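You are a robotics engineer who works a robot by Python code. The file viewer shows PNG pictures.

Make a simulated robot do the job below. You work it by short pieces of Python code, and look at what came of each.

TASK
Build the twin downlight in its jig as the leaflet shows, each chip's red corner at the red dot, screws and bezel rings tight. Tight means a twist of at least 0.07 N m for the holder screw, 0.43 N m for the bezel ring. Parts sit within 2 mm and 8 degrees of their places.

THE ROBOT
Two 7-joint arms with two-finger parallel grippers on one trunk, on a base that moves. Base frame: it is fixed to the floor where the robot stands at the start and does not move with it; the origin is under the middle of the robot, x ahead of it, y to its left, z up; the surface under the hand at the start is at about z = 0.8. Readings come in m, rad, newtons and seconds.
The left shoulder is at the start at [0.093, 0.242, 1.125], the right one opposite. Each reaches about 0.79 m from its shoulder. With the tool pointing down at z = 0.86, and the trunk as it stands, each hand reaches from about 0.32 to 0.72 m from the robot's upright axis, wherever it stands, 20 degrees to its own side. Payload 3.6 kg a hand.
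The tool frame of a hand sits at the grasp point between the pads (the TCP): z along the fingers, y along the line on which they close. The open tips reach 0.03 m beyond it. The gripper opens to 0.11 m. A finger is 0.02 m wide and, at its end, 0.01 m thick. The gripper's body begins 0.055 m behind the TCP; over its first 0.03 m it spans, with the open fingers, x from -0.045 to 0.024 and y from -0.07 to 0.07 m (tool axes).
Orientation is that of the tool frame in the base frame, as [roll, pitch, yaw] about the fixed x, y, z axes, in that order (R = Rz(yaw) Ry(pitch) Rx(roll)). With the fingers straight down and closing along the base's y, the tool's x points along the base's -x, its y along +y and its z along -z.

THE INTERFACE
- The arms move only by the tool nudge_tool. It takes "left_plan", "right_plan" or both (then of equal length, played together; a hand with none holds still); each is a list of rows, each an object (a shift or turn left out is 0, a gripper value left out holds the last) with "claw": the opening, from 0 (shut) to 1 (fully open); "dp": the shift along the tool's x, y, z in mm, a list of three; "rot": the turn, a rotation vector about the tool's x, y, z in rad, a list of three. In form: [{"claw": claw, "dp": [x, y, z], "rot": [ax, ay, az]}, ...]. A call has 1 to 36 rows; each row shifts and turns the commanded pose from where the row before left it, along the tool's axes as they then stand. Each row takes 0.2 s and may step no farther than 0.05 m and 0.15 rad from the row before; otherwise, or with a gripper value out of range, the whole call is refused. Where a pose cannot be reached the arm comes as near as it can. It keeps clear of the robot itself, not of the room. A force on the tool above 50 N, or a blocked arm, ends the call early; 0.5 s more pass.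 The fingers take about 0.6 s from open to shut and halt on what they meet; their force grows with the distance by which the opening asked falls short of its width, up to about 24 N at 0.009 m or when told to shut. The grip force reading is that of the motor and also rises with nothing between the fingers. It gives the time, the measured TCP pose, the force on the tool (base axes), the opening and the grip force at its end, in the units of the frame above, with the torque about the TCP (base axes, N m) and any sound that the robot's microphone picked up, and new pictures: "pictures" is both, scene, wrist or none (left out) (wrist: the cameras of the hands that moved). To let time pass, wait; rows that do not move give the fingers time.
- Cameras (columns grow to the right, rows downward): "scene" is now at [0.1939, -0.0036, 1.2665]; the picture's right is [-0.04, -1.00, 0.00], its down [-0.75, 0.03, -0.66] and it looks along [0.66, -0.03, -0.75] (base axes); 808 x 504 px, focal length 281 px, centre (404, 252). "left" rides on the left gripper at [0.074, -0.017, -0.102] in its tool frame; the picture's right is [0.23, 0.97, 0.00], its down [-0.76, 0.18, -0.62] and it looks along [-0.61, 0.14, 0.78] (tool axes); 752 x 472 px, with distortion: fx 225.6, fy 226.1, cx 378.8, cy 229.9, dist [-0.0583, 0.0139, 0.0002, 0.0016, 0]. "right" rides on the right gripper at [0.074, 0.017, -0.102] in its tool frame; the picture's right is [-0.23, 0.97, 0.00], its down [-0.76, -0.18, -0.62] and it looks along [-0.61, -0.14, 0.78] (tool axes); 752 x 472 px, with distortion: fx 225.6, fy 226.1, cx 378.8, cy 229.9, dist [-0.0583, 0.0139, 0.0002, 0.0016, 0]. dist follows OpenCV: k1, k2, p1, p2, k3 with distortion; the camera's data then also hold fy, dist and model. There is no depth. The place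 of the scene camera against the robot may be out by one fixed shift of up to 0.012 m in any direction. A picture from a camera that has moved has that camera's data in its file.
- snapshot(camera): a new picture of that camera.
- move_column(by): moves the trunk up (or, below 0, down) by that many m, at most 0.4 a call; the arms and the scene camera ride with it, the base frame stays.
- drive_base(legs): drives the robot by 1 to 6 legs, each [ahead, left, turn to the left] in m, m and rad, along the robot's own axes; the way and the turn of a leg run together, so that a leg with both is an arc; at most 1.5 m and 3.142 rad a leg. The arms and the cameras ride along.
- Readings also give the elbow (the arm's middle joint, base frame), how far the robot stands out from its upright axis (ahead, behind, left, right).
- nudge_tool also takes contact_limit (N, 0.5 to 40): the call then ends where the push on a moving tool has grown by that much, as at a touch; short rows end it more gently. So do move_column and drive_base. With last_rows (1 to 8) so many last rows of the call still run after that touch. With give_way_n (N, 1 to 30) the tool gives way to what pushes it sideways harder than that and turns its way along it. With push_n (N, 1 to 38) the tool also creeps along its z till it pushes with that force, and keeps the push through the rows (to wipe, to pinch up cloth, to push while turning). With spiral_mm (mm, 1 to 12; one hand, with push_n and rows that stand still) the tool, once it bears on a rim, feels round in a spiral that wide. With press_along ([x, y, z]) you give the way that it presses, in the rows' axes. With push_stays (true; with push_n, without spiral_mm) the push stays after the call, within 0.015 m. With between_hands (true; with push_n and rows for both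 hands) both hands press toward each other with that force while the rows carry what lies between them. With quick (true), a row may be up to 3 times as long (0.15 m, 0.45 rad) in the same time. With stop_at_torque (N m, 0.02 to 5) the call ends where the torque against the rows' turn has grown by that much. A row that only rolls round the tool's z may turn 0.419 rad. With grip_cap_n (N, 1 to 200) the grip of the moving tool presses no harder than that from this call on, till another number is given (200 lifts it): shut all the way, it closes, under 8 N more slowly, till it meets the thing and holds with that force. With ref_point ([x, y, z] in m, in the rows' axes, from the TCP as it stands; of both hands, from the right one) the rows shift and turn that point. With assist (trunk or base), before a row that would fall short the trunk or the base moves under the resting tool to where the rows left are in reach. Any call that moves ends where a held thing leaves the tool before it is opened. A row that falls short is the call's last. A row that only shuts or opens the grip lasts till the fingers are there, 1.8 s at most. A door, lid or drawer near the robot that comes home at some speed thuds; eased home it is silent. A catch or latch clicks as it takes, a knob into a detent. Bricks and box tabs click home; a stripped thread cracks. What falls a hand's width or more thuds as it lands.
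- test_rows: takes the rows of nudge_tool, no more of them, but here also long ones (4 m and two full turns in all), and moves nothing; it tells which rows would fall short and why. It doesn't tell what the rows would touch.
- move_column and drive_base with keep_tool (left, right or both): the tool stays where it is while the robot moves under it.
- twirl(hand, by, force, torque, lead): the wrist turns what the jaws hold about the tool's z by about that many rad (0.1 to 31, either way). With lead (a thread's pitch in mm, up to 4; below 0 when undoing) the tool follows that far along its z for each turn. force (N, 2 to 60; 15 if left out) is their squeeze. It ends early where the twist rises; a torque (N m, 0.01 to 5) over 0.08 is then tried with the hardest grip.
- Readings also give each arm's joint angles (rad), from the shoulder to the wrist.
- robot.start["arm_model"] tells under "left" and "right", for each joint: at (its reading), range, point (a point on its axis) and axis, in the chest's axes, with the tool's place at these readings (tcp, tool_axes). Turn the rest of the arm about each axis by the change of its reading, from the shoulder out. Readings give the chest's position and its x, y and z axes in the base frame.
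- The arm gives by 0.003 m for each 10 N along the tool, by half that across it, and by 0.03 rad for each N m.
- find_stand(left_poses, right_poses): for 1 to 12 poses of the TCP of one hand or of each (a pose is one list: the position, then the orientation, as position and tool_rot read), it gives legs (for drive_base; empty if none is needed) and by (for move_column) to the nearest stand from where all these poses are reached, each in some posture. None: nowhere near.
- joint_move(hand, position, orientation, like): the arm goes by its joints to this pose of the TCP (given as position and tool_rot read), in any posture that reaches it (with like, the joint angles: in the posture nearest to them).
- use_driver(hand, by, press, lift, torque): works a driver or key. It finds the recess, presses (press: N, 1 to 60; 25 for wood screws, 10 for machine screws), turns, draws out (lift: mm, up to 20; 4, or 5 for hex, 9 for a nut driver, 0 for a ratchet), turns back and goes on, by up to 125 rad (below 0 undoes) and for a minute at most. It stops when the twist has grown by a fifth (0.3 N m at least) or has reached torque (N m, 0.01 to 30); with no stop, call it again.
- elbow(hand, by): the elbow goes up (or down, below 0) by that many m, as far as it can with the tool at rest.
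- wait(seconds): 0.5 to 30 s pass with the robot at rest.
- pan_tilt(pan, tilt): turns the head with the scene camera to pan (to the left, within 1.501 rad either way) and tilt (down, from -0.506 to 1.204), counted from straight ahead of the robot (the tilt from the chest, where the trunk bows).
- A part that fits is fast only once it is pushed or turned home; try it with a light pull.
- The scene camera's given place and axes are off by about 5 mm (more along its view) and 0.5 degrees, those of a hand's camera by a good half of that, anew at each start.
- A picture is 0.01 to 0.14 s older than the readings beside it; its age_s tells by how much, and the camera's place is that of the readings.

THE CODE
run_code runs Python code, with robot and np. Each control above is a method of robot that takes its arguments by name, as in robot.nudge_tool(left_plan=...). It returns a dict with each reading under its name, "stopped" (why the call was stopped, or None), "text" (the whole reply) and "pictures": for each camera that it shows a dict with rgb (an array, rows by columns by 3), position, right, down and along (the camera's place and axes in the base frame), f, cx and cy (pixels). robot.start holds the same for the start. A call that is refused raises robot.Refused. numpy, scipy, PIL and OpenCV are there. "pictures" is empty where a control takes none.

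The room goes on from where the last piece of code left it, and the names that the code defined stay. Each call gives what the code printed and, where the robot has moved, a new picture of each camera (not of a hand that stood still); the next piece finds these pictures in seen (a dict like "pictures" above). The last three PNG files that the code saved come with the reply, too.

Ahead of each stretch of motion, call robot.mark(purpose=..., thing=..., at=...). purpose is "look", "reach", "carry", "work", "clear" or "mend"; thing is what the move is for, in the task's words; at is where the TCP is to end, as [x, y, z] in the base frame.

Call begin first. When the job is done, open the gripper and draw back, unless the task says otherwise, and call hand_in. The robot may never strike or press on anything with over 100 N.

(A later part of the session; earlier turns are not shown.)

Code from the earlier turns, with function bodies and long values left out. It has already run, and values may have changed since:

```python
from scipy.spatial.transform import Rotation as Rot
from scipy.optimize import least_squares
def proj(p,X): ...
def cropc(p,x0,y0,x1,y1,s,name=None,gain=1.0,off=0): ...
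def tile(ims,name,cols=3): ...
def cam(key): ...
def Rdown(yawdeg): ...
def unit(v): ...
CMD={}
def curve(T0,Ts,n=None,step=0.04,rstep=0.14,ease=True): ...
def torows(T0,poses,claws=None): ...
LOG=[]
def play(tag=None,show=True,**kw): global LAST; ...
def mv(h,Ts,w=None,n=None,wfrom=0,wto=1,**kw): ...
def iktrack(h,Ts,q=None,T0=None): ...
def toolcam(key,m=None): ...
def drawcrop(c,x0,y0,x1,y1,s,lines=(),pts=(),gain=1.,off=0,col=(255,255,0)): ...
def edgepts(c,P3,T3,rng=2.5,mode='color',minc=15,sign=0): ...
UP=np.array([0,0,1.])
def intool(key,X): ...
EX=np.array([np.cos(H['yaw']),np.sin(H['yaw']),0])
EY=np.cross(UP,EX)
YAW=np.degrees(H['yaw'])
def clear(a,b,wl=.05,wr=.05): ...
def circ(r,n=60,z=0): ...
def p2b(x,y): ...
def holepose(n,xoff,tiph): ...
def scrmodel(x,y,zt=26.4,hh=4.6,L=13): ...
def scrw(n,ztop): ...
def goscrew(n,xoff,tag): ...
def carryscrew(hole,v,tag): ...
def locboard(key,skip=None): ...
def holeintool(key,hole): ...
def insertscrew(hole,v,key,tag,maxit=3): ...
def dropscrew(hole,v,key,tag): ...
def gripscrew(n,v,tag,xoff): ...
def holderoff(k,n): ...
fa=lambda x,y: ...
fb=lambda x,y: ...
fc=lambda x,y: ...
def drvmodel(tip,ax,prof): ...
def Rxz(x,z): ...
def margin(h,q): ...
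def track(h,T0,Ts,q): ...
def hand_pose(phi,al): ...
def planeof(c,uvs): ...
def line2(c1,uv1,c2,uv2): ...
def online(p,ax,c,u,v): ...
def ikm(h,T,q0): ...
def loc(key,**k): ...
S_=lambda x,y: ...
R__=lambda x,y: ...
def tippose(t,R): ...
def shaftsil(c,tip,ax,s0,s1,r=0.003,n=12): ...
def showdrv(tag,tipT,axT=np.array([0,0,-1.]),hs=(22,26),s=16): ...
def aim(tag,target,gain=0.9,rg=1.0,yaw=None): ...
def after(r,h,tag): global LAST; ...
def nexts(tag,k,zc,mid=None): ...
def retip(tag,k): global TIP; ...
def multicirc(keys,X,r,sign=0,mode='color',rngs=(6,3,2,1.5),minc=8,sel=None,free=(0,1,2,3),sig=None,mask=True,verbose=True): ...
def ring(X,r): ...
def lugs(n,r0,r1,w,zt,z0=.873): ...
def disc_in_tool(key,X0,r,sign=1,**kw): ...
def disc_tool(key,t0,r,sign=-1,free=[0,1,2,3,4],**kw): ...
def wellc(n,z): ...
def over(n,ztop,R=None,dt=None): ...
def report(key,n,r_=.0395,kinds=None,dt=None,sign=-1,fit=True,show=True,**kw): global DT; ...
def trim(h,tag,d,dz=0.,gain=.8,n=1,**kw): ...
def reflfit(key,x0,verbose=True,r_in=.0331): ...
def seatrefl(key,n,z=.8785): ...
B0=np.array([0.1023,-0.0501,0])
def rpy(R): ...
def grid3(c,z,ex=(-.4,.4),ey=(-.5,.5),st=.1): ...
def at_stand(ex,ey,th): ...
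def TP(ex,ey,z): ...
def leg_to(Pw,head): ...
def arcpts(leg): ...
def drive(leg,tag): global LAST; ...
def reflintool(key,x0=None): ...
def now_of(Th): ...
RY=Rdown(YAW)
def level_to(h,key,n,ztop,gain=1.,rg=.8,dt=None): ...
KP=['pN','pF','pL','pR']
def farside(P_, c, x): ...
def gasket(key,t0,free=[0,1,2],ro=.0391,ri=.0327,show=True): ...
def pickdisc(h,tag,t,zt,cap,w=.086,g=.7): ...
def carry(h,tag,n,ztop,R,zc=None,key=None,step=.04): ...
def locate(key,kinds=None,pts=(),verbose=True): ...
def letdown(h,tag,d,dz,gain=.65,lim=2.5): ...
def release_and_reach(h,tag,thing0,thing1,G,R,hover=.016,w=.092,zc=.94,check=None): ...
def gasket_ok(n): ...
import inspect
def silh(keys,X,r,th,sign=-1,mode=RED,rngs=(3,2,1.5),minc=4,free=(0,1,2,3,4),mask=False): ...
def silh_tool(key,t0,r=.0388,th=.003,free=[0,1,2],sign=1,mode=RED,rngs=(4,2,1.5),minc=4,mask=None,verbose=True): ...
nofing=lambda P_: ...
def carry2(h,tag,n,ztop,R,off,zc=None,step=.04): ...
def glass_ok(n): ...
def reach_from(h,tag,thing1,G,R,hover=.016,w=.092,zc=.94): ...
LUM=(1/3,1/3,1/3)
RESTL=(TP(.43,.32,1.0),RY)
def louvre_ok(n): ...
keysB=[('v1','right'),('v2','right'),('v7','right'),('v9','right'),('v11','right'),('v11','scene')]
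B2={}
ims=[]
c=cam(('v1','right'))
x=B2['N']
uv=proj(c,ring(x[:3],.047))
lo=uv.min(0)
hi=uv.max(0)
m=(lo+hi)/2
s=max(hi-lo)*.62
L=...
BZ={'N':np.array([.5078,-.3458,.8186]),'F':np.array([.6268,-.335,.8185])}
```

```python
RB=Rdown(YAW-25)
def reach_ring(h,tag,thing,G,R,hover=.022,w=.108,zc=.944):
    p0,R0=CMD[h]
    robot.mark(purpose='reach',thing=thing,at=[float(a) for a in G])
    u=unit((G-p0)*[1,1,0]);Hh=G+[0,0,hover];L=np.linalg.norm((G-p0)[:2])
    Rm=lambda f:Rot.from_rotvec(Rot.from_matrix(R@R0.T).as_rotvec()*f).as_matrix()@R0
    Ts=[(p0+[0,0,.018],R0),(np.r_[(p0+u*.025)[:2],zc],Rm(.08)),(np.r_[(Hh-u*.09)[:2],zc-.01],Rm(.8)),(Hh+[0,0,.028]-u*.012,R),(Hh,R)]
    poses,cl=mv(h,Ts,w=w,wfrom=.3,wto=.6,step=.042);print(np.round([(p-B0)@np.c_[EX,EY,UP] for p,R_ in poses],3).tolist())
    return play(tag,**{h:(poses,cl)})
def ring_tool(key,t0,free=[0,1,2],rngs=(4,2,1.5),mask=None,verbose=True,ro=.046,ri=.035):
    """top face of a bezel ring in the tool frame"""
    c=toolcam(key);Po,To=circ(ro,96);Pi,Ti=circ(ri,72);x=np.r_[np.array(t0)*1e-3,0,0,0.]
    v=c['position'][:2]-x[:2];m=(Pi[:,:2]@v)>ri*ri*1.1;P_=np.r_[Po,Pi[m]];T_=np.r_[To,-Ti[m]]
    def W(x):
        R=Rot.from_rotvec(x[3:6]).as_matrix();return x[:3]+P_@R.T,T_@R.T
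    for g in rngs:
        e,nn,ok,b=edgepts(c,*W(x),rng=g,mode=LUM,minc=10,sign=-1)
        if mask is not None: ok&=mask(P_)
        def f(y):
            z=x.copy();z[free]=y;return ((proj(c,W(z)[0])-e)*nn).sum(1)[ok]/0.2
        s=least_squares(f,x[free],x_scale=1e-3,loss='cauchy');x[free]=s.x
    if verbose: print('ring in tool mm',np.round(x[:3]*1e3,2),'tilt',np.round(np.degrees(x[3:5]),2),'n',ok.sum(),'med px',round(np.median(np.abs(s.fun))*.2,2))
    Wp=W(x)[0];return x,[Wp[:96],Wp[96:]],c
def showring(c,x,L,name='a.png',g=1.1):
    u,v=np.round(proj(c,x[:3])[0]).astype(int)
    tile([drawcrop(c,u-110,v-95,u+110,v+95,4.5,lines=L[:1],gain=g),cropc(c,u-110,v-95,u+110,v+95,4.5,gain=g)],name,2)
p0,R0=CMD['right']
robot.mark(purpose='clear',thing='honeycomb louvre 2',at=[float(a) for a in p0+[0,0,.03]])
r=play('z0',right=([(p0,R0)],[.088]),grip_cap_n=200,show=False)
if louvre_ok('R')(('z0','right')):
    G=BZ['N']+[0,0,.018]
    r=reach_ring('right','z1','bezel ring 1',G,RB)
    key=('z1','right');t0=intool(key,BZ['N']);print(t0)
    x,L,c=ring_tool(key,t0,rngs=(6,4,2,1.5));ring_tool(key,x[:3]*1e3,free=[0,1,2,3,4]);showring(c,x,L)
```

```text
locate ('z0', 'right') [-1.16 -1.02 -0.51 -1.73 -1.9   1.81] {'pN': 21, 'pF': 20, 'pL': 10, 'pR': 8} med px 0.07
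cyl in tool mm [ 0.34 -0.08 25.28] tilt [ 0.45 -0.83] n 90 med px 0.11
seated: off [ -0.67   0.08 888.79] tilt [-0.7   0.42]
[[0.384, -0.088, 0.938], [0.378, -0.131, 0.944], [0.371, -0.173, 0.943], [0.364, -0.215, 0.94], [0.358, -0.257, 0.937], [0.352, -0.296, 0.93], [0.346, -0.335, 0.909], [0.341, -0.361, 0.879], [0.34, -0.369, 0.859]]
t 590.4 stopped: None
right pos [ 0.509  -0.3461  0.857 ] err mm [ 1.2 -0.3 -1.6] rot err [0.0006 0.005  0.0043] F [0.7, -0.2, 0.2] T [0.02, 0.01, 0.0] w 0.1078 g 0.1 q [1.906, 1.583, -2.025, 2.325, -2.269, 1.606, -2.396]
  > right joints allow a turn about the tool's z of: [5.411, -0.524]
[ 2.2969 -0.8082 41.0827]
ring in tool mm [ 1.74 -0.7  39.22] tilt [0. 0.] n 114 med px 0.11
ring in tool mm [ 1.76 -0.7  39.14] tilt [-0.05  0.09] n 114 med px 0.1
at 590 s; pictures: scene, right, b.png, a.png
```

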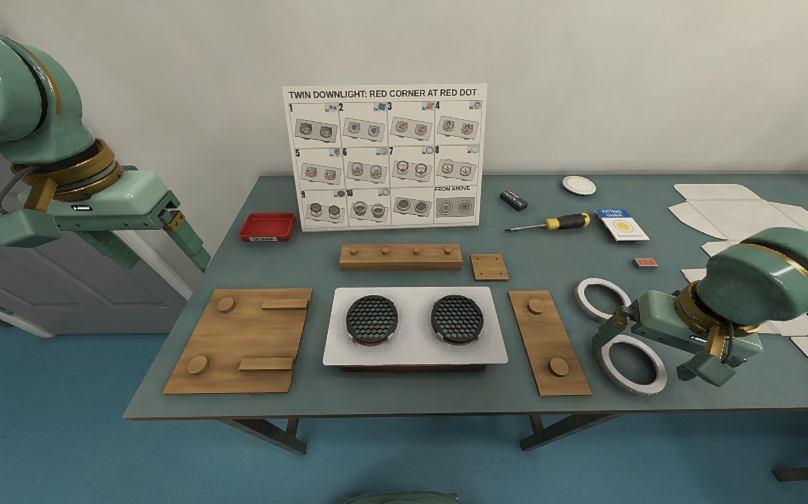

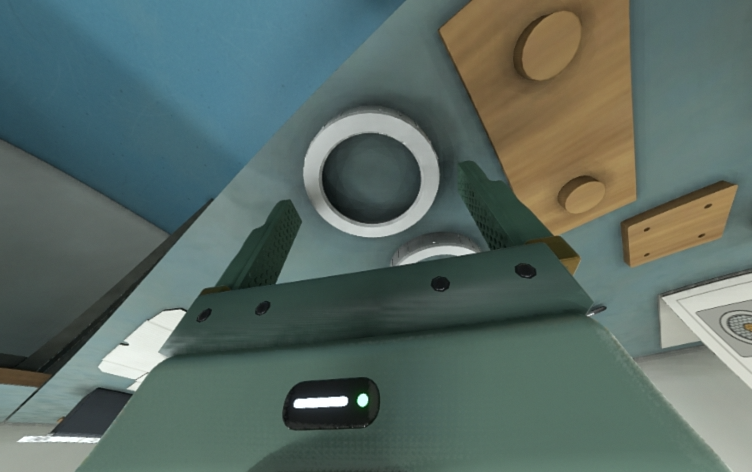

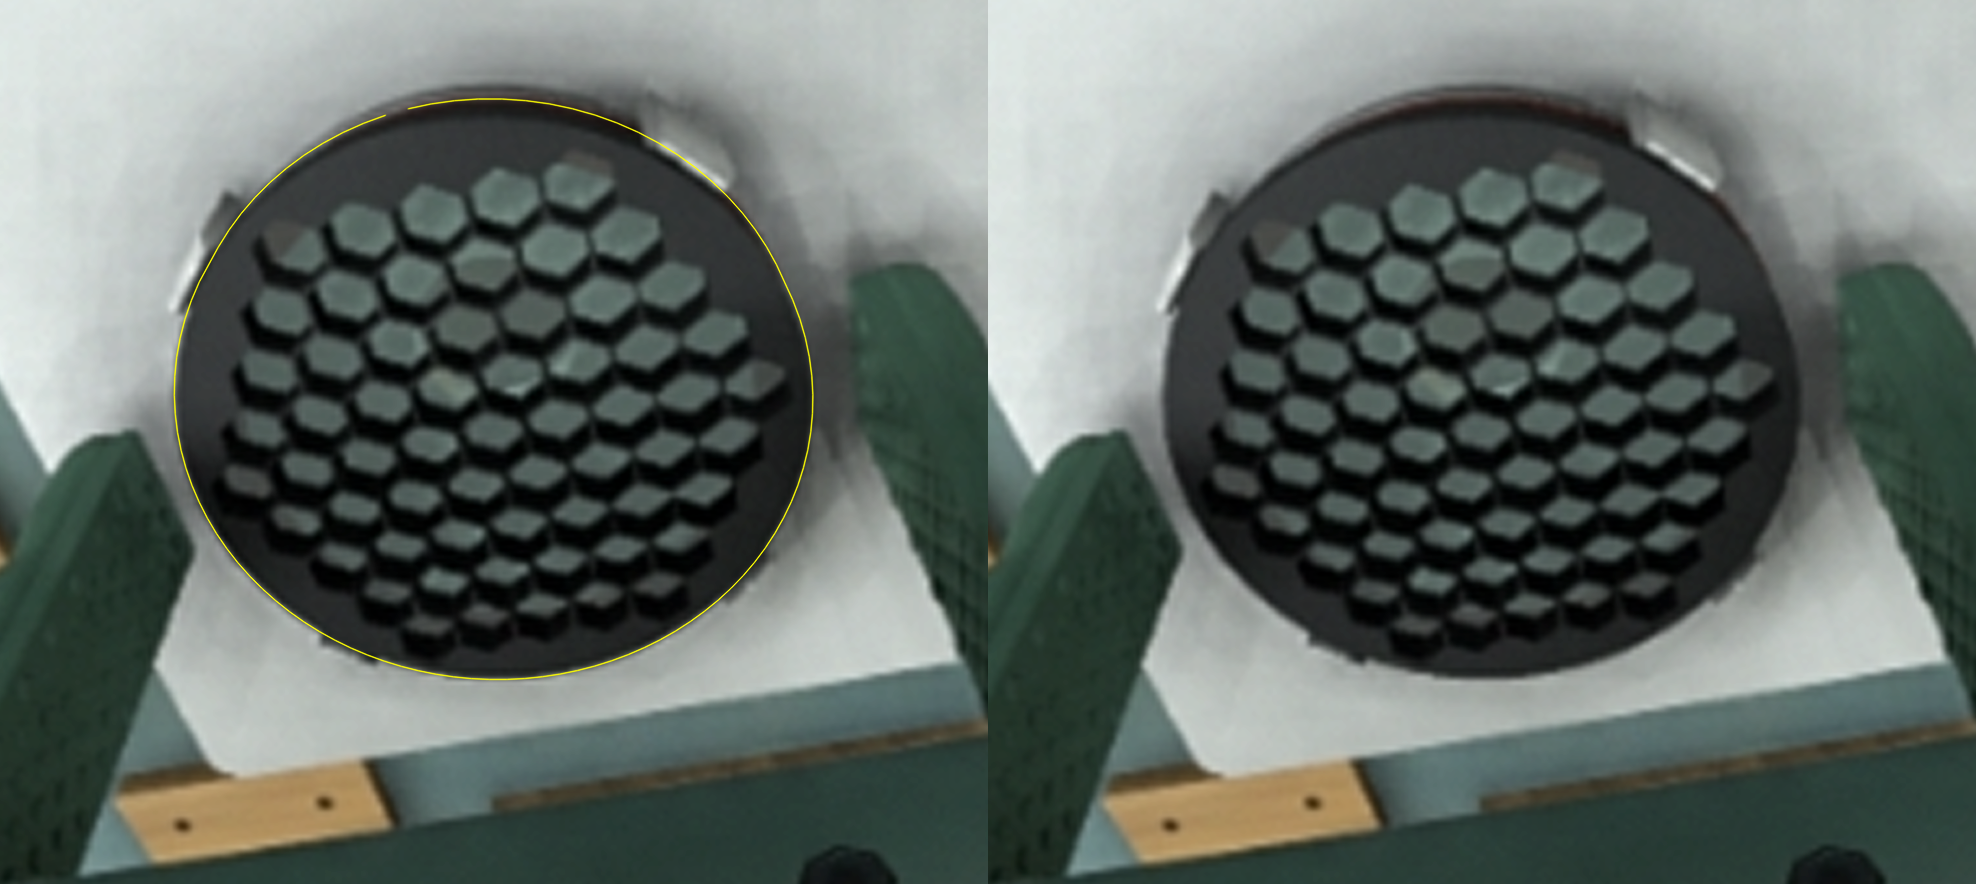

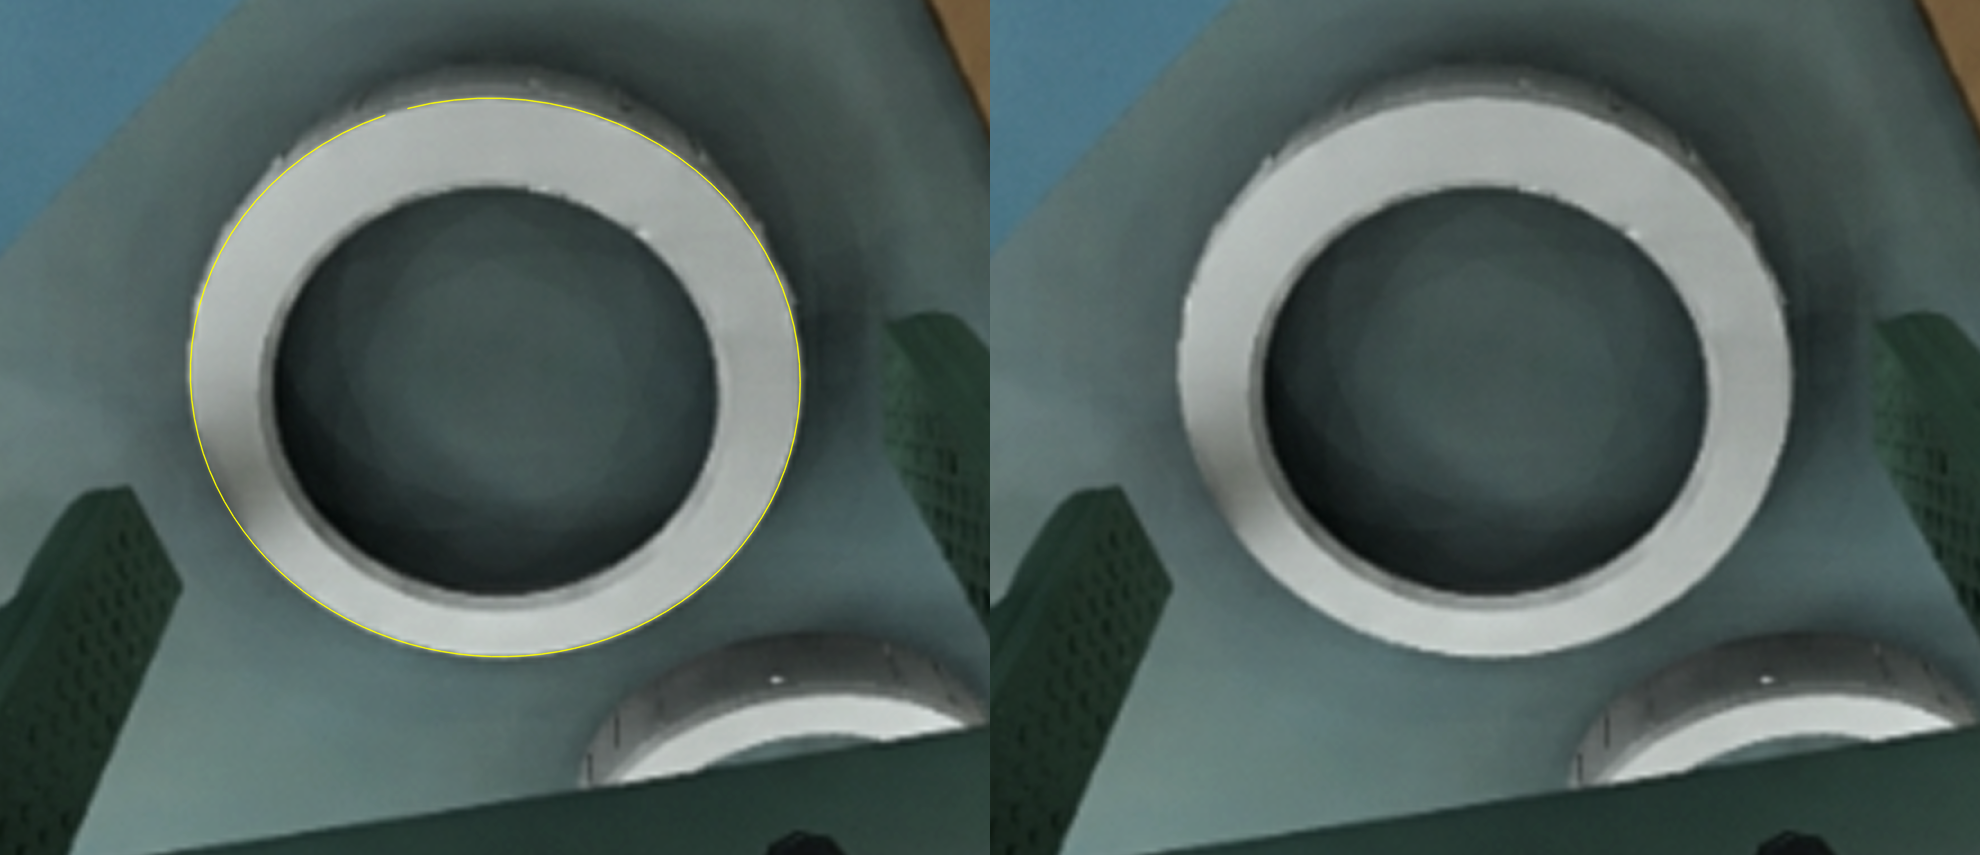

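```python
r=pickdisc('right','z2',np.array([1.75,-.7,39.4]),18.0,200,w=.103,g=.8)
nofr=lambda P_:np.abs(P_[:,0])>.008
x,L,c=ring_tool(('z2','right'),[0,0,18.],mask=nofr);x2,_,_=ring_tool(('z2','right'),x[:3]*1e3,free=[0,1,2,3,4],mask=nofr);showring(c,x,L)
```

```text
t 592.2 stopped: None
right pos [ 0.508  -0.3454  0.8361] err mm [ 1.7  0.6 -1.1] rot err [-0.0013  0.0055  0.0023] F [-1.0, -0.2, 1.2] T [0.0, -0.02, -0.02] w 0.093 g 23.9 q [1.854, 1.56, -2.054, 2.302, -2.288, 1.52, -2.347]
  > right joints allow a turn about the tool's z of: [5.236, -0.524]
ring in tool mm [ 0.5   0.08 18.43] tilt [0. 0.] n 104 med px 0.1
ring in tool mm [ 0.52  0.04 18.43] tilt [-0.15 -0.03] n 104 med px 0.1
at 592 s; pictures: scene, right, a.png
```

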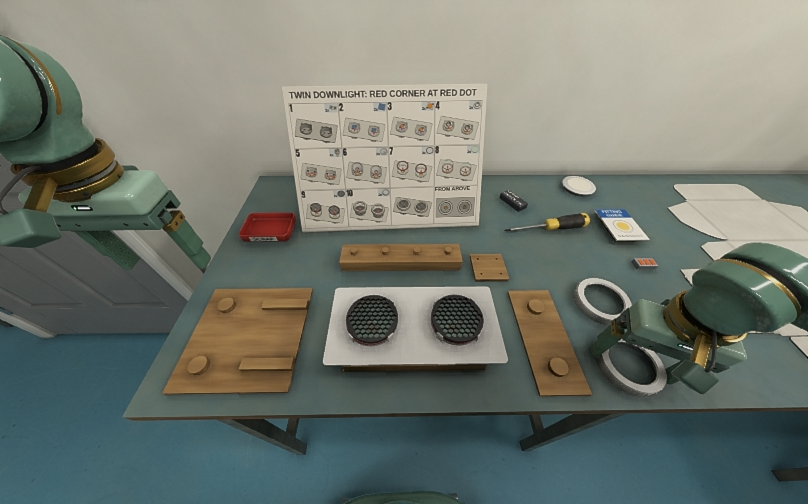

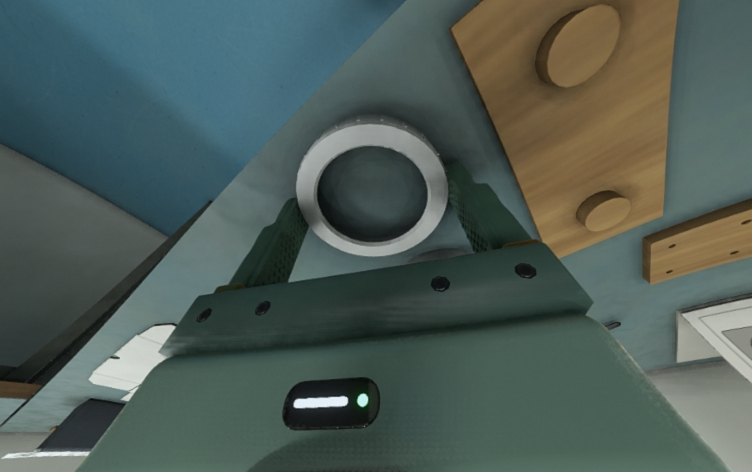

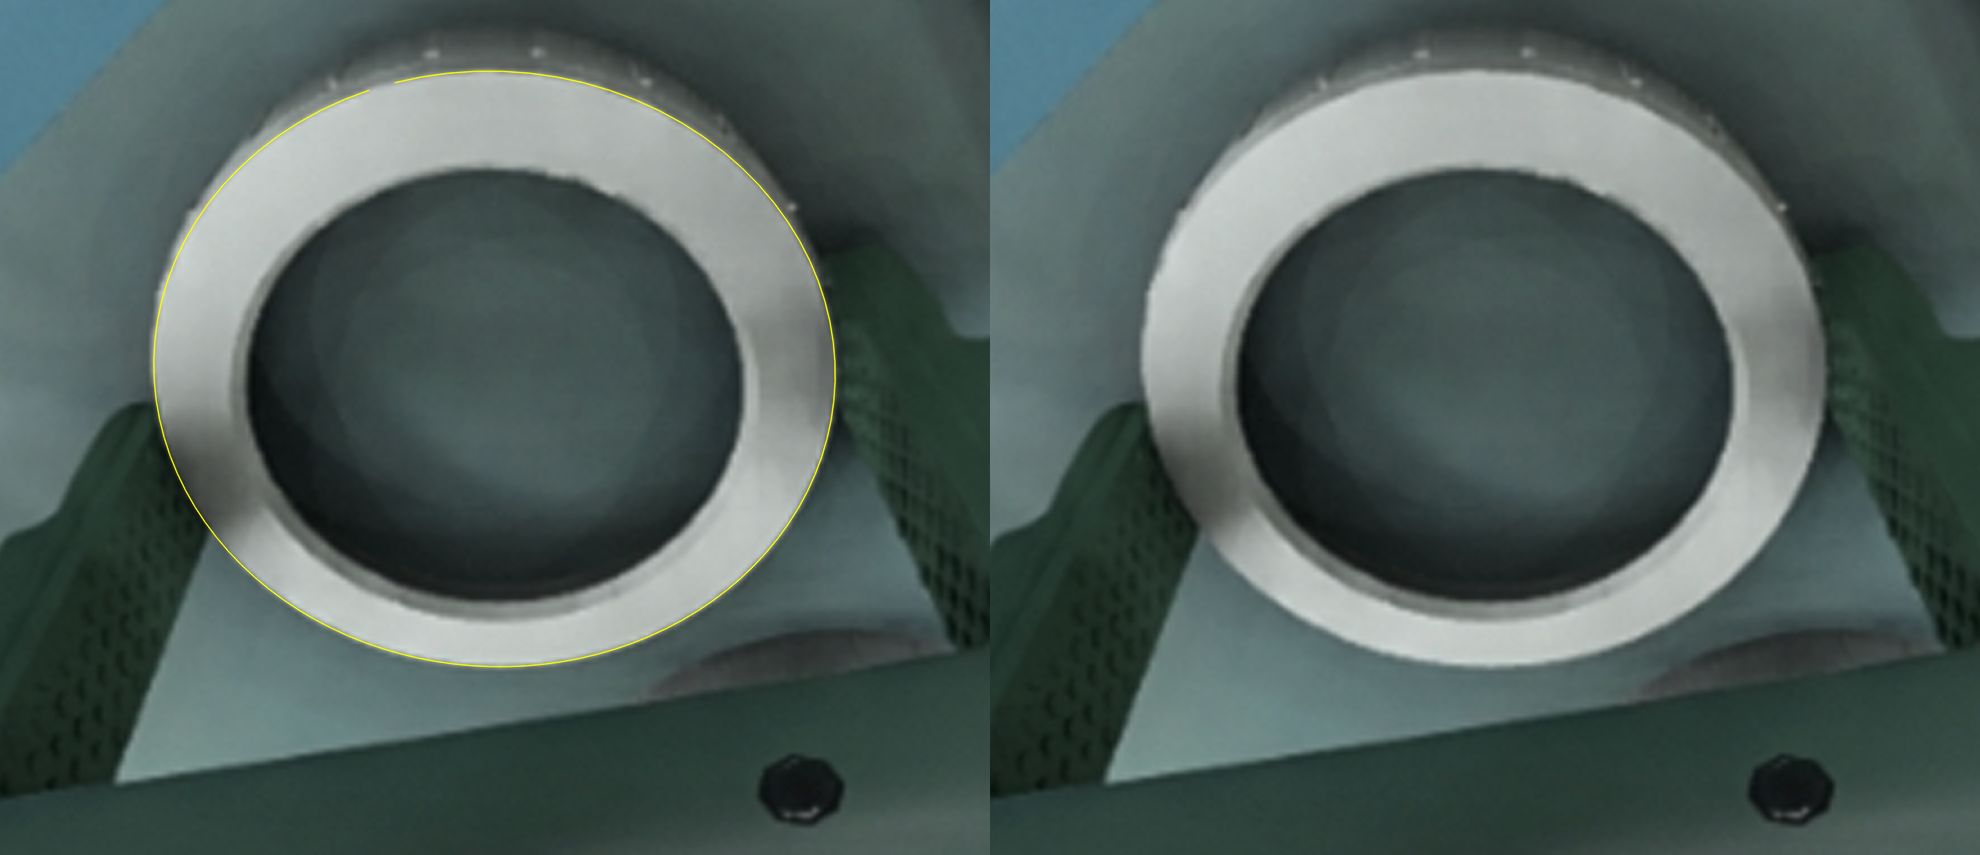

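```python
DT=x[:3].copy();THING='bezel ring 1'
def carry_ring(h,tag,n,ztop,R,off,zc=.946,step=.04):
    p0,R0=CMD[h];Tf=wellc(n,ztop)-R@DT-np.c_[EX,EY,UP]@np.array(off)*1e-3
    robot.mark(purpose='carry',thing=THING,at=[float(a) for a in Tf-[0,0,.014]])
    u=unit((Tf-p0)*[1,1,0]);Rm=lambda f:Rot.from_rotvec(Rot.from_matrix(R@R0.T).as_rotvec()*f).as_matrix()@R0
    Ts=[(p0+[0,0,.024],R0),(np.r_[(p0+u*.04)[:2],.905],Rm(.15)),(np.r_[(p0+u*.13)[:2],zc],Rm(.5)),(np.r_[(Tf-u*.025)[:2],zc-.002],R),(Tf+[0,0,.004]-u*.002,R),(Tf,R)]
    poses,_=mv(h,Ts,step=step);print(np.round([(p-B0)@np.c_[EX,EY,UP] for p,R_ in poses],3).tolist())
    return play(tag,**{h:(poses,None)})
def report_ring(key,n,fit=True,show=True):
    global DT
    p,R=locate(key,kinds=KP);tilt=np.zeros(3)
    if fit:
        x,L,c=ring_tool(key,DT*1e3,free=[0,1,2,3,4],mask=nofr,rngs=(2.5,2,1.5));tilt=x[3:6];Xf=p+R@x[:3]
        print('   by fit: top',round(Xf[2]*1e3,2),'off',np.round((Xf-wellc(n,0))@np.c_[EX,EY]*1e3,2))
    X=p+R@DT;nz=R@Rot.from_rotvec(tilt).as_matrix()[:,2];d=X-wellc(n,0)
    print('ring top z',round(X[2]*1e3,2),'off EX,EY',round(d@EX*1e3,2),round(d@EY*1e3,2),'normal EX,EY deg',np.round(np.degrees([-nz@EX,-nz@EY]),2),'tool tilt',np.round(np.degrees([-R[:,2]@EX,-R[:,2]@EY]),2))
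    if show:
        c=cam(key);u,v=np.round(proj(c,X)[0]).astype(int)
        L=[p+(ring([0,0,0],.046)+DT)@R.T]
        tile([drawcrop(c,u-110,v-100,u+110,v+90,4.5,lines=L,gain=1.1),cropc(c,u-110,v-100,u+110,v+90,4.5,gain=1.1)],'a.png',2)
    return X,d*[1,1,0]
r=carry_ring('right','z3','L',.9095,RY,(-1.4,1.2,0))
X,d=report_ring(('z3','right'),'L')
```

```text
[[0.339, -0.369, 0.862], [0.342, -0.345, 0.893], [0.345, -0.313, 0.916], [0.35, -0.278, 0.937], [0.354, -0.241, 0.946], [0.358, -0.203, 0.946], [0.363, -0.164, 0.946], [0.368, -0.124, 0.946], [0.372, -0.084, 0.945], [0.377, -0.045, 0.945], [0.382, -0.007, 0.945], [0.386, 0.03, 0.941], [0.388, 0.044, 0.928]]
t 595.2 stopped: None
right pos [0.4755 0.0692 0.9242] err mm [ 1.5  0.7 -3.7] rot err [-0.0031  0.0024 -0.0019] F [-0.8, 0.5, -0.5] T [-0.03, 0.03, 0.01] w 0.093 g 24.0 q [1.901, 0.129, -1.731, 1.857, -1.995, 1.677, -1.915]
  > right joints allow a turn about the tool's z of: [5.411, -1.047]
locate ('z3', 'right') [-0.25 -1.09  0.51 -2.34 -1.75 -0.22] {'pN': 25, 'pF': 10, 'pL': 7, 'pR': 12} med px 0.07
ring in tool mm [ 0.36  0.05 18.61] tilt [-0.04 -0.16] n 78 med px 0.1
   by fit: top 907.34 off [ 3.33 -1.52]
ring top z 907.52 off EX,EY 3.18 -1.49 normal EX,EY deg [-0.03  0.19] tool tilt [0.13 0.23]
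at 595 s; pictures: scene, right, a.png
```

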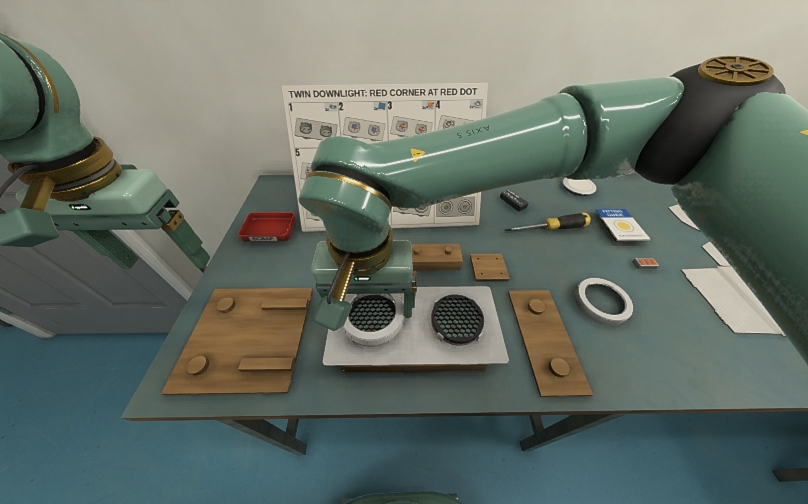

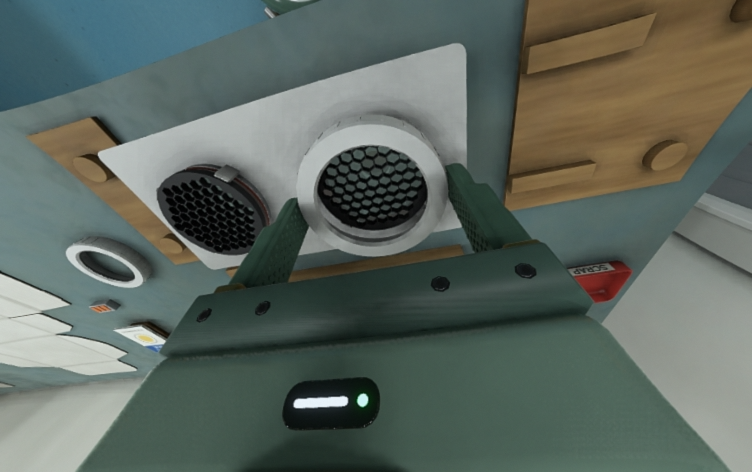

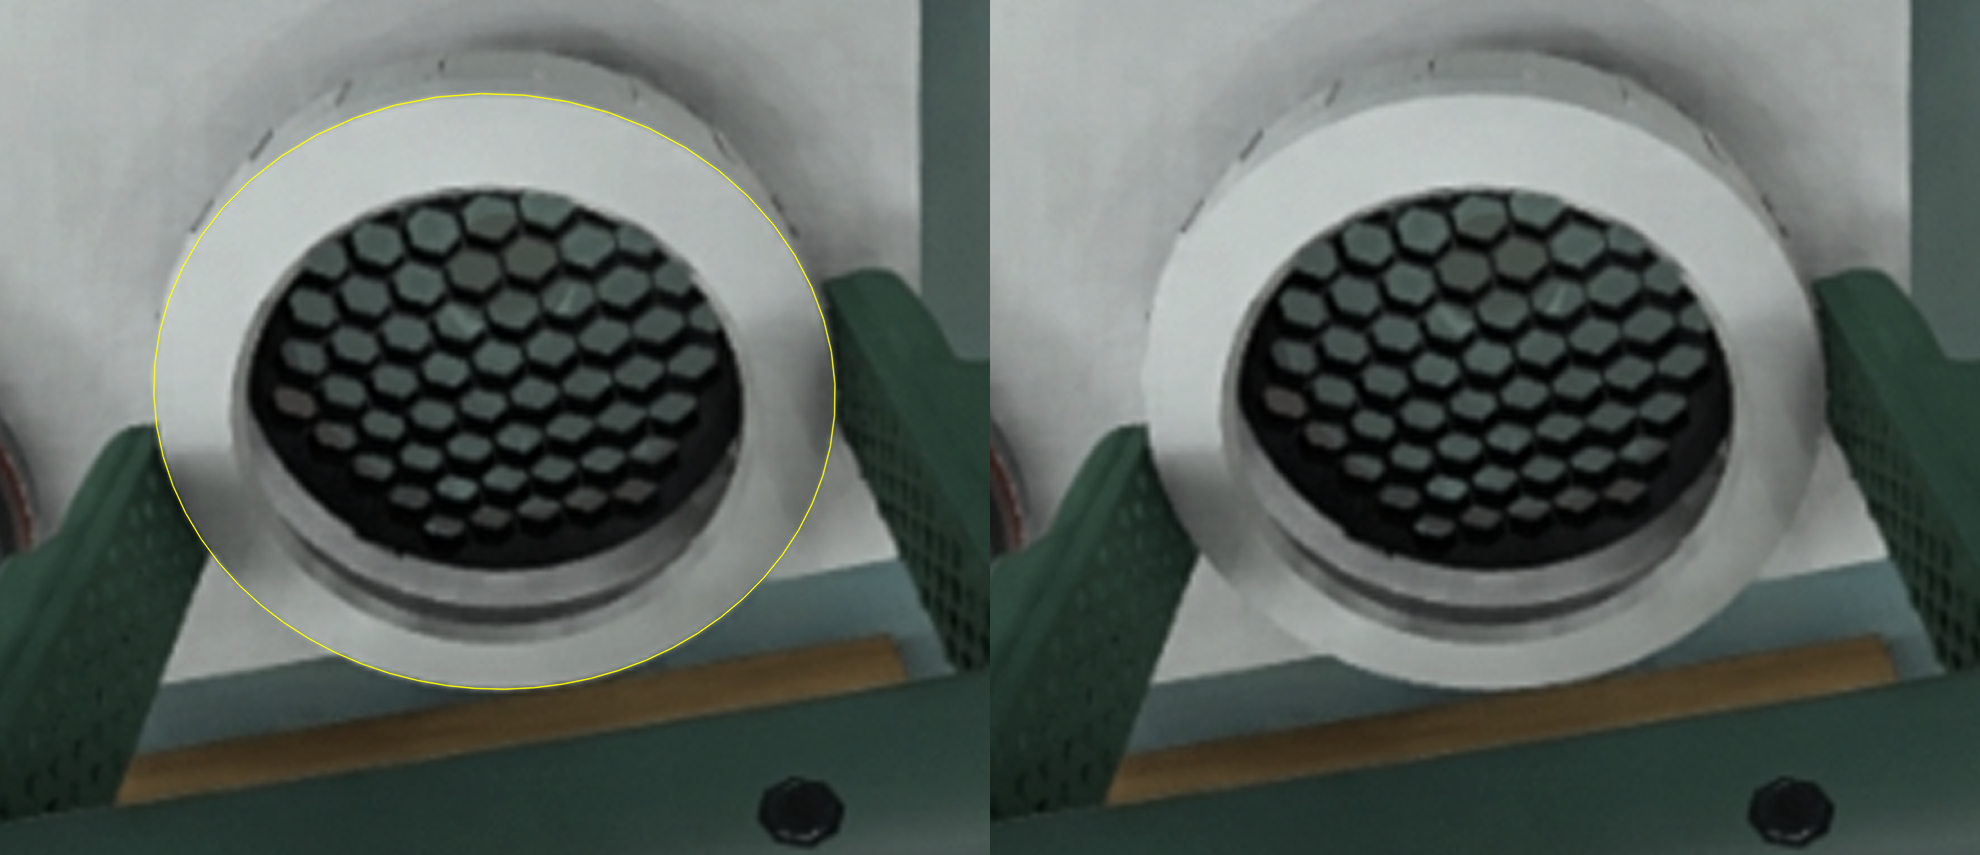

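```python
print(LOG[-1][0],np.round(d*1e3,2),np.round(DT*1e3,2))
assert LOG[-1][0]=='z3'
r=trim('right','z4',d,dz=0.,gain=.85)
X,d=report_ring(('z4','right'),'L')
```

```text
z3 [ 3.41 -0.85  0.  ] [ 0.5   0.08 18.43]
t 595.8 stopped: None
right pos [0.4727 0.0703 0.926 ] err mm [ 1.6  1.1 -1.9] rot err [-0.0021  0.0026 -0.0019] F [0.3, -0.2, 0.1] T [-0.05, 0.03, -0.03] w 0.093 g 23.8 q [1.899, 0.126, -1.73, 1.864, -1.995, 1.676, -1.904]
  > right joints allow a turn about the tool's z of: [5.411, -1.047]
locate ('z4', 'right') [ 0.2  -1.65 -0.05  0.12 -0.63  0.78] {'pN': 25, 'pF': 10, 'pL': 6, 'pR': 12} med px 0.05
ring in tool mm [ 0.47  0.05 18.32] tilt [-0.15  0.1 ] n 75 med px 0.09
   by fit: top 907.67 off [ 0.92 -0.07]
ring top z 907.56 off EX,EY 0.88 -0.04 normal EX,EY deg [ 0.21 -0.17] tool tilt [ 0.11 -0.02]
at 596 s; pictures: scene, right, a.png
```

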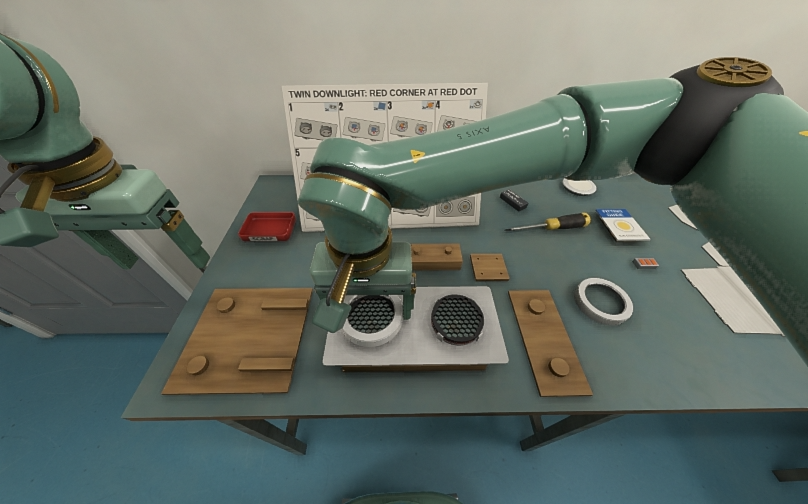

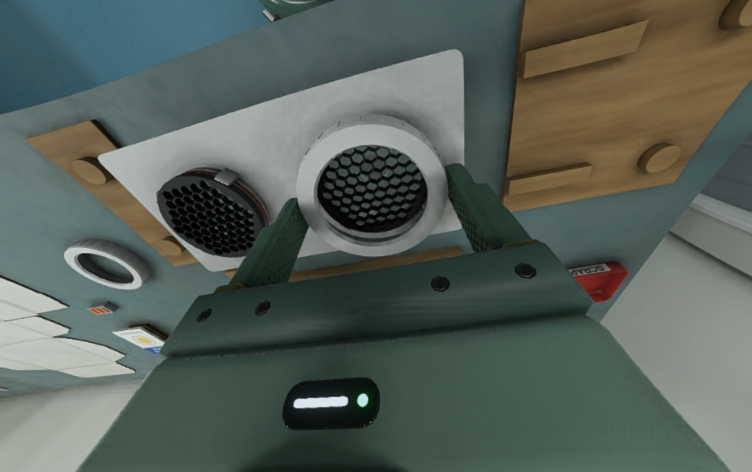

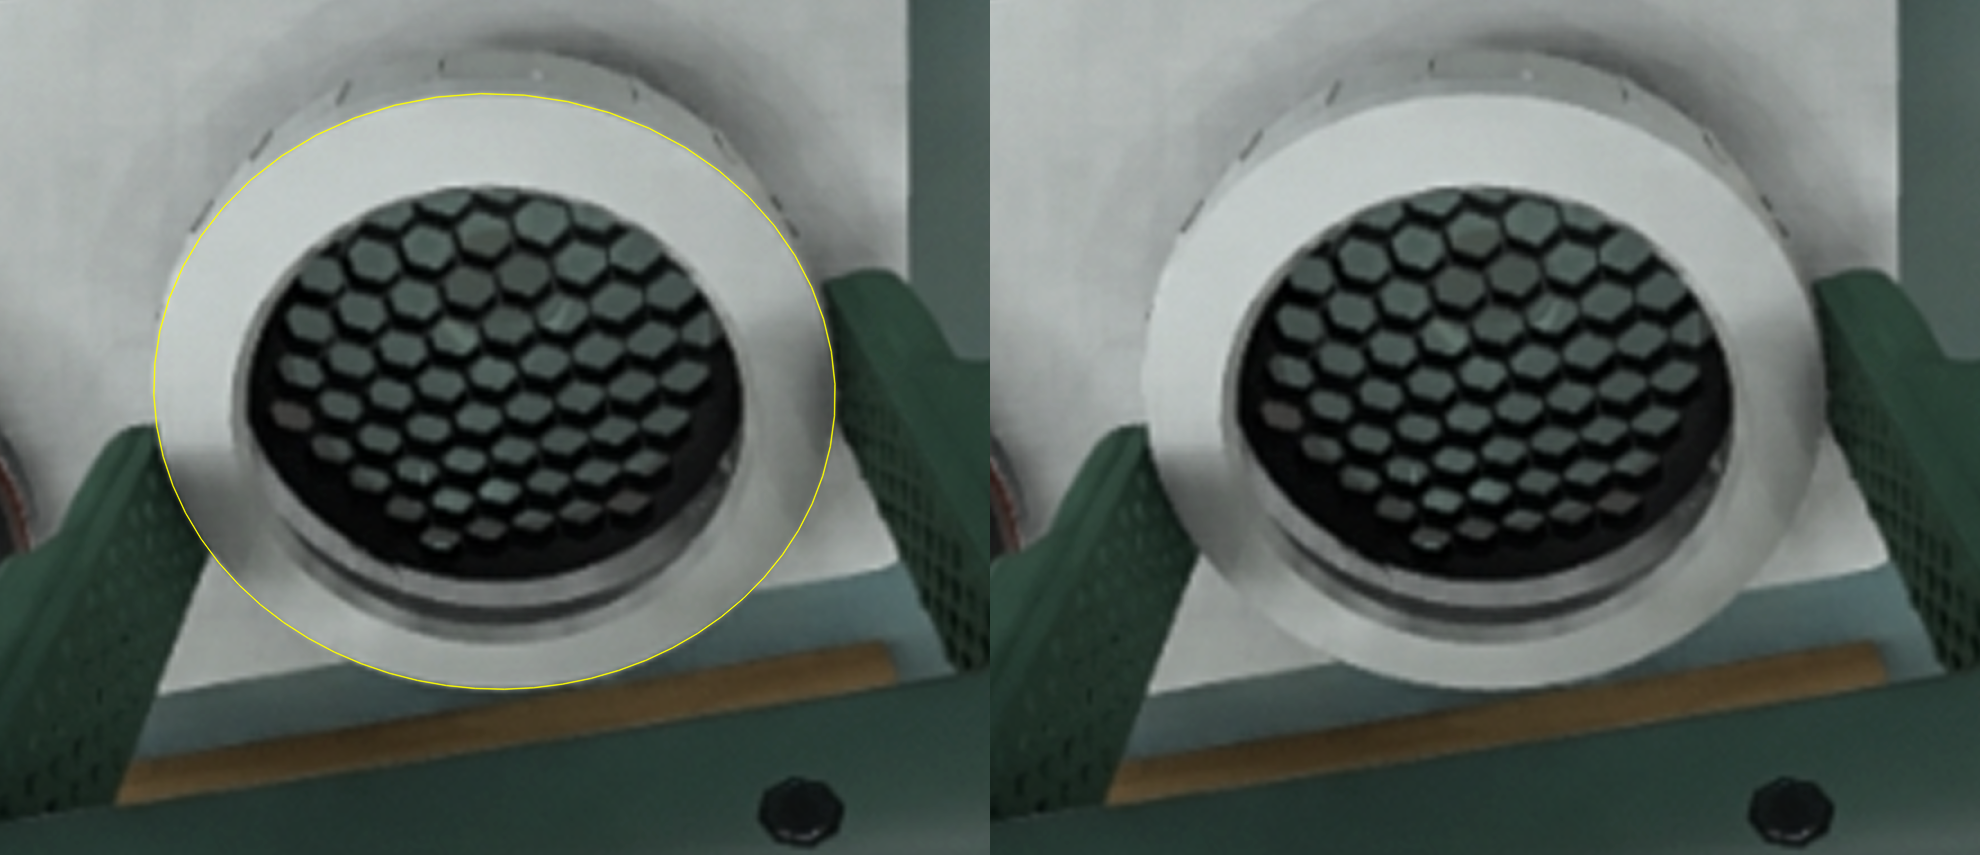

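```python
r=letdown('right','z5',d,X[2]-.8910,gain=.8,lim=4)
X,d=report_ring(('z5','right'),'L');print(r['text'])
```

```text
t 598.0 stopped: stopped in row 7 (right hand): the force on the tool changed by as much as was asked; the commanded pose now lies on the row's line, as far along as the tool got
right pos [0.4715 0.0692 0.9108] err mm [ 1.1  0.1 -0.6] rot err [-0.0031  0.0024 -0.0019] F [0.8, 0.1, -1.2] T [0.27, 0.02, -0.04] w 0.093 g 23.7 q [1.874, 0.124, -1.752, 1.866, -2.016, 1.653, -1.888]
  > right joints allow a turn about the tool's z of: [5.411, -1.047]
  > stopped in row 7 (right hand): the force on the tool changed by as much as was asked; the commanded pose now lies on the row's line, as far along as the tool got
!! CMD resynced
locate ('z5', 'right') [ 0.72  0.17  0.36  0.37 -0.6  -5.49] {'pN': 25, 'pF': 17, 'pL': 6, 'pR': 12} med px 0.06
ring in tool mm [ 0.45  0.04 18.18] tilt [-0.1  0.2] n 74 med px 0.13
   by fit: top 893.59 off [ 0.29 -0.05]
ring top z 893.34 off EX,EY 0.23 -0.02 normal EX,EY deg [ 0.31 -0.06] tool tilt [0.11 0.04]
time: 598.0
left_position: [0.4599, 0.3463, 0.9988]
left_tool_rot: [-3.137, 0.004, -2.942]
left_contact_force: [-0.2, 0.1, -0.5]
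left_wrist_torque: [0.03, 0.0, 0.01]
left_gripper_width: 0.0874
left_grip_force: 0.1
left_joint angles: [2.058, 1.162, -1.702, 2.08, 2.386, -1.988, 1.552]
left_elbow: [0.2151, 0.5098, 1.1643]
right_position: [0.4715, 0.0692, 0.9108]
right_tool_rot: [-3.139, -0.003, -2.948]
right_contact_force: [0.8, 0.1, -1.2]
right_wrist_torque: [0.27, 0.02, -0.04]
right_gripper_width: 0.093
right_grip_force: 23.7
right_joint angles: [1.874, 0.124, -1.752, 1.866, -2.016, 1.653, -1.888]
right_elbow: [0.5496, -0.2044, 1.1551]
right joints allow a turn about the tool's z of: [5.411, -1.047]
trunk travel left (down, up): [-0.245, 0.518]
robot x, y, heading: [0.0969, -0.0479, 0.219]
stands out: [0.49, 0.326, 0.584, 0.312]
chest position: [0.1706, -0.0306, 1.1326]
chest axes: [[0.9563, 0.2117, -0.2018], [-0.2162, 0.9763, -0.0002], [0.197, 0.0438, 0.9794]]
head pan, tilt: [-0.042, 0.85]
stopped in row 7 (right hand): the force on the tool changed by as much as was asked; the commanded pose now lies on the row's line, as far along as the tool got
at 598 s; pictures: scene, right, a.png
```

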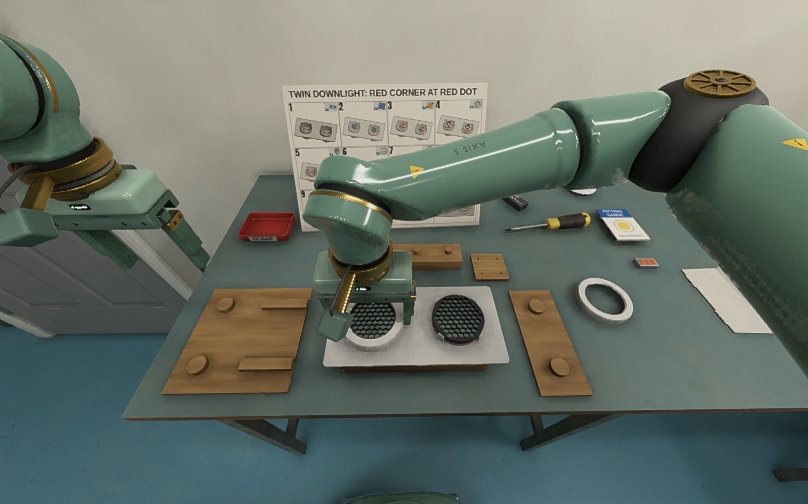

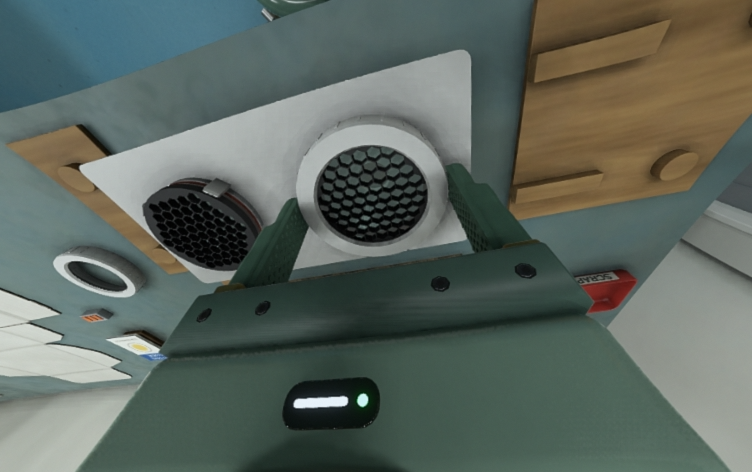

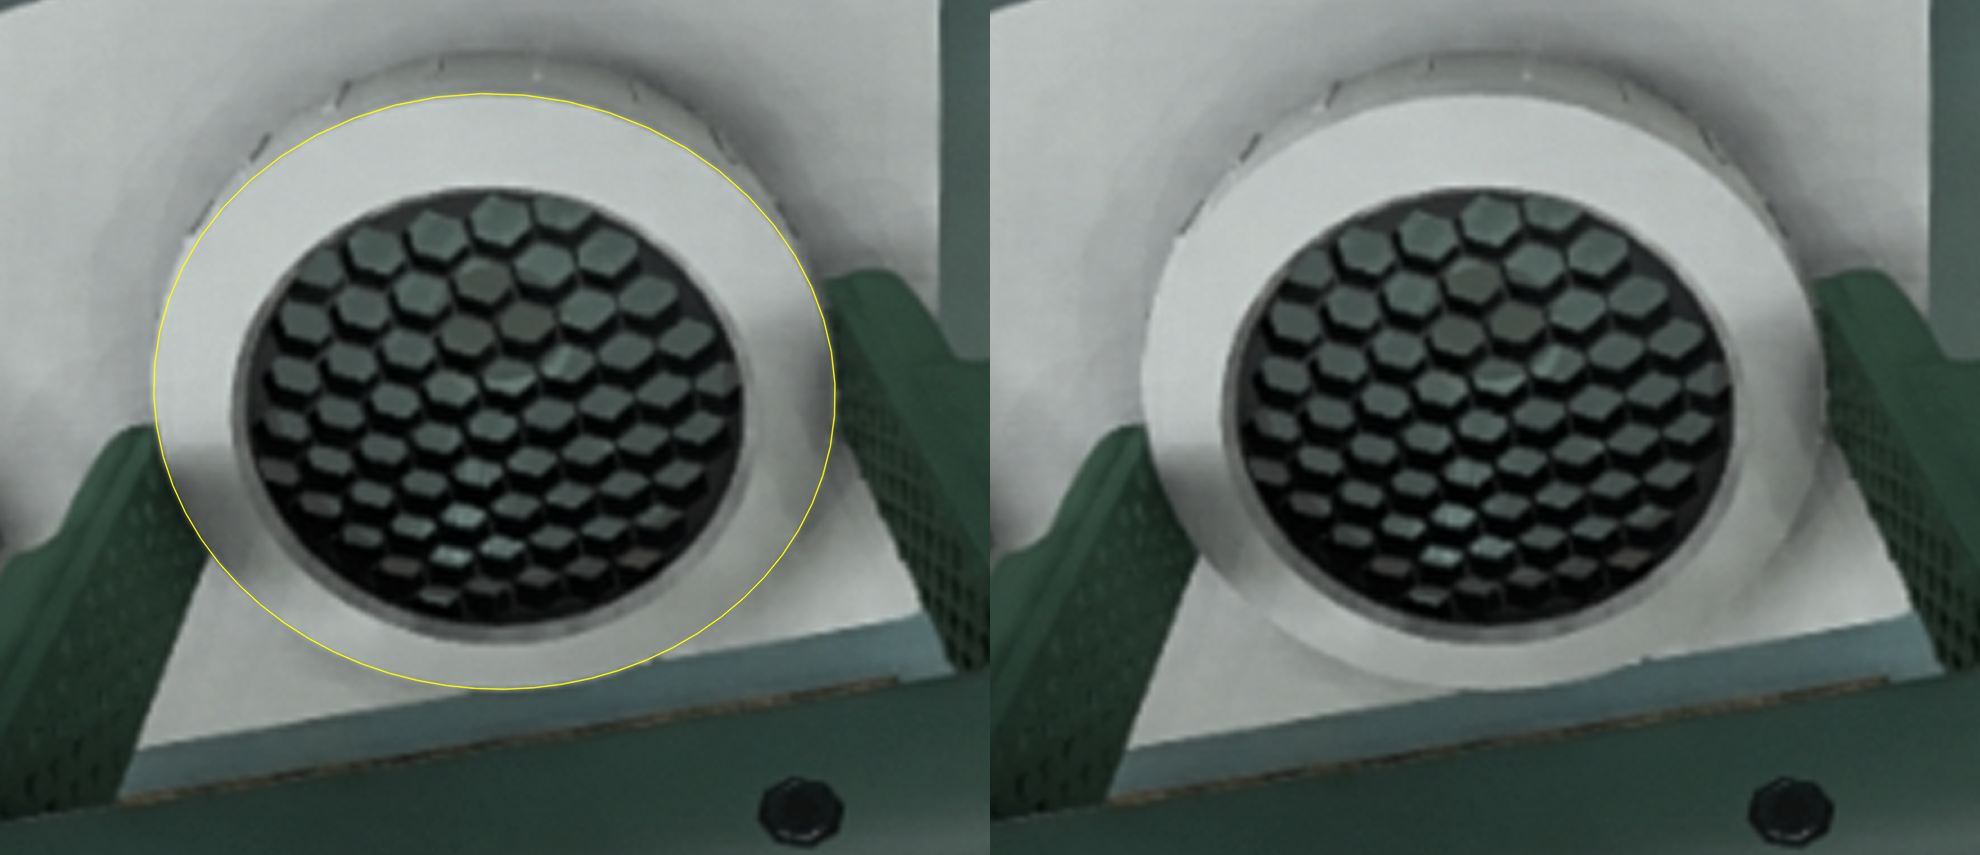

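```python
robot.mark(purpose='work',thing='bezel ring 1',at=[float(a) for a in CMD['right'][0]-[0,0,.002]])
r=robot.twirl(hand='right',by=12.6,force=20,torque=.58,lead=1.5)
after(r,'right','z6');print(r['text'])
```

```text
t 621.0 stopped: the twist at the wrist rose to the torque asked for
right pos [0.4721 0.0709 0.9132] err mm [0. 0. 0.] rot err [0. 0. 0.] F [-0.5, -0.2, -0.5] T [-0.03, 0.01, 0.03] w 0.1099 g 0.1 q [1.78, 0.141, -1.66, 1.868, -2.142, 1.775, 0.157]
  > fingers rolled: 5.114
  > strokes: 4
  > stopped: the twist at the wrist rose to the torque asked for
time: 621.0
left_position: [0.4598, 0.3463, 0.9989]
left_tool_rot: [-3.137, 0.004, -2.942]
left_contact_force: [0.2, -0.2, 1.1]
left_mean force: [0.17, 0.26, 0.1]
left_wrist_torque: [0.0, 0.04, 0.0]
left_gripper_width: 0.0874
left_grip_force: 0.0
left_joint angles: [2.058, 1.162, -1.702, 2.08, 2.386, -1.988, 1.552]
left_elbow: [0.2151, 0.5098, 1.1643]
right_position: [0.4721, 0.0709, 0.9132]
right_tool_rot: [-3.133, -0.011, 1.237]
right_contact_force: [-0.5, -0.2, -0.5]
right_mean force: [0.29, 0.57, -0.1]
right_wrist_torque: [-0.03, 0.01, 0.03]
right_gripper_width: 0.1099
right_grip_force: 0.1
right_joint angles: [1.78, 0.141, -1.66, 1.868, -2.142, 1.775, 0.157]
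right_elbow: [0.5521, -0.2099, 1.1279]
trunk travel left (down, up): [-0.245, 0.518]
robot x, y, heading: [0.0969, -0.0479, 0.219]
stands out: [0.49, 0.326, 0.584, 0.314]
chest position: [0.1704, -0.0307, 1.1326]
chest axes: [[0.9563, 0.2118, -0.2016], [-0.2162, 0.9763, -0.0002], [0.1968, 0.0438, 0.9795]]
head pan, tilt: [-0.042, 0.85]
fingers rolled: 5.114
strokes: 4
stopped: the twist at the wrist rose to the torque asked for
at 621 s; pictures: scene, right
```

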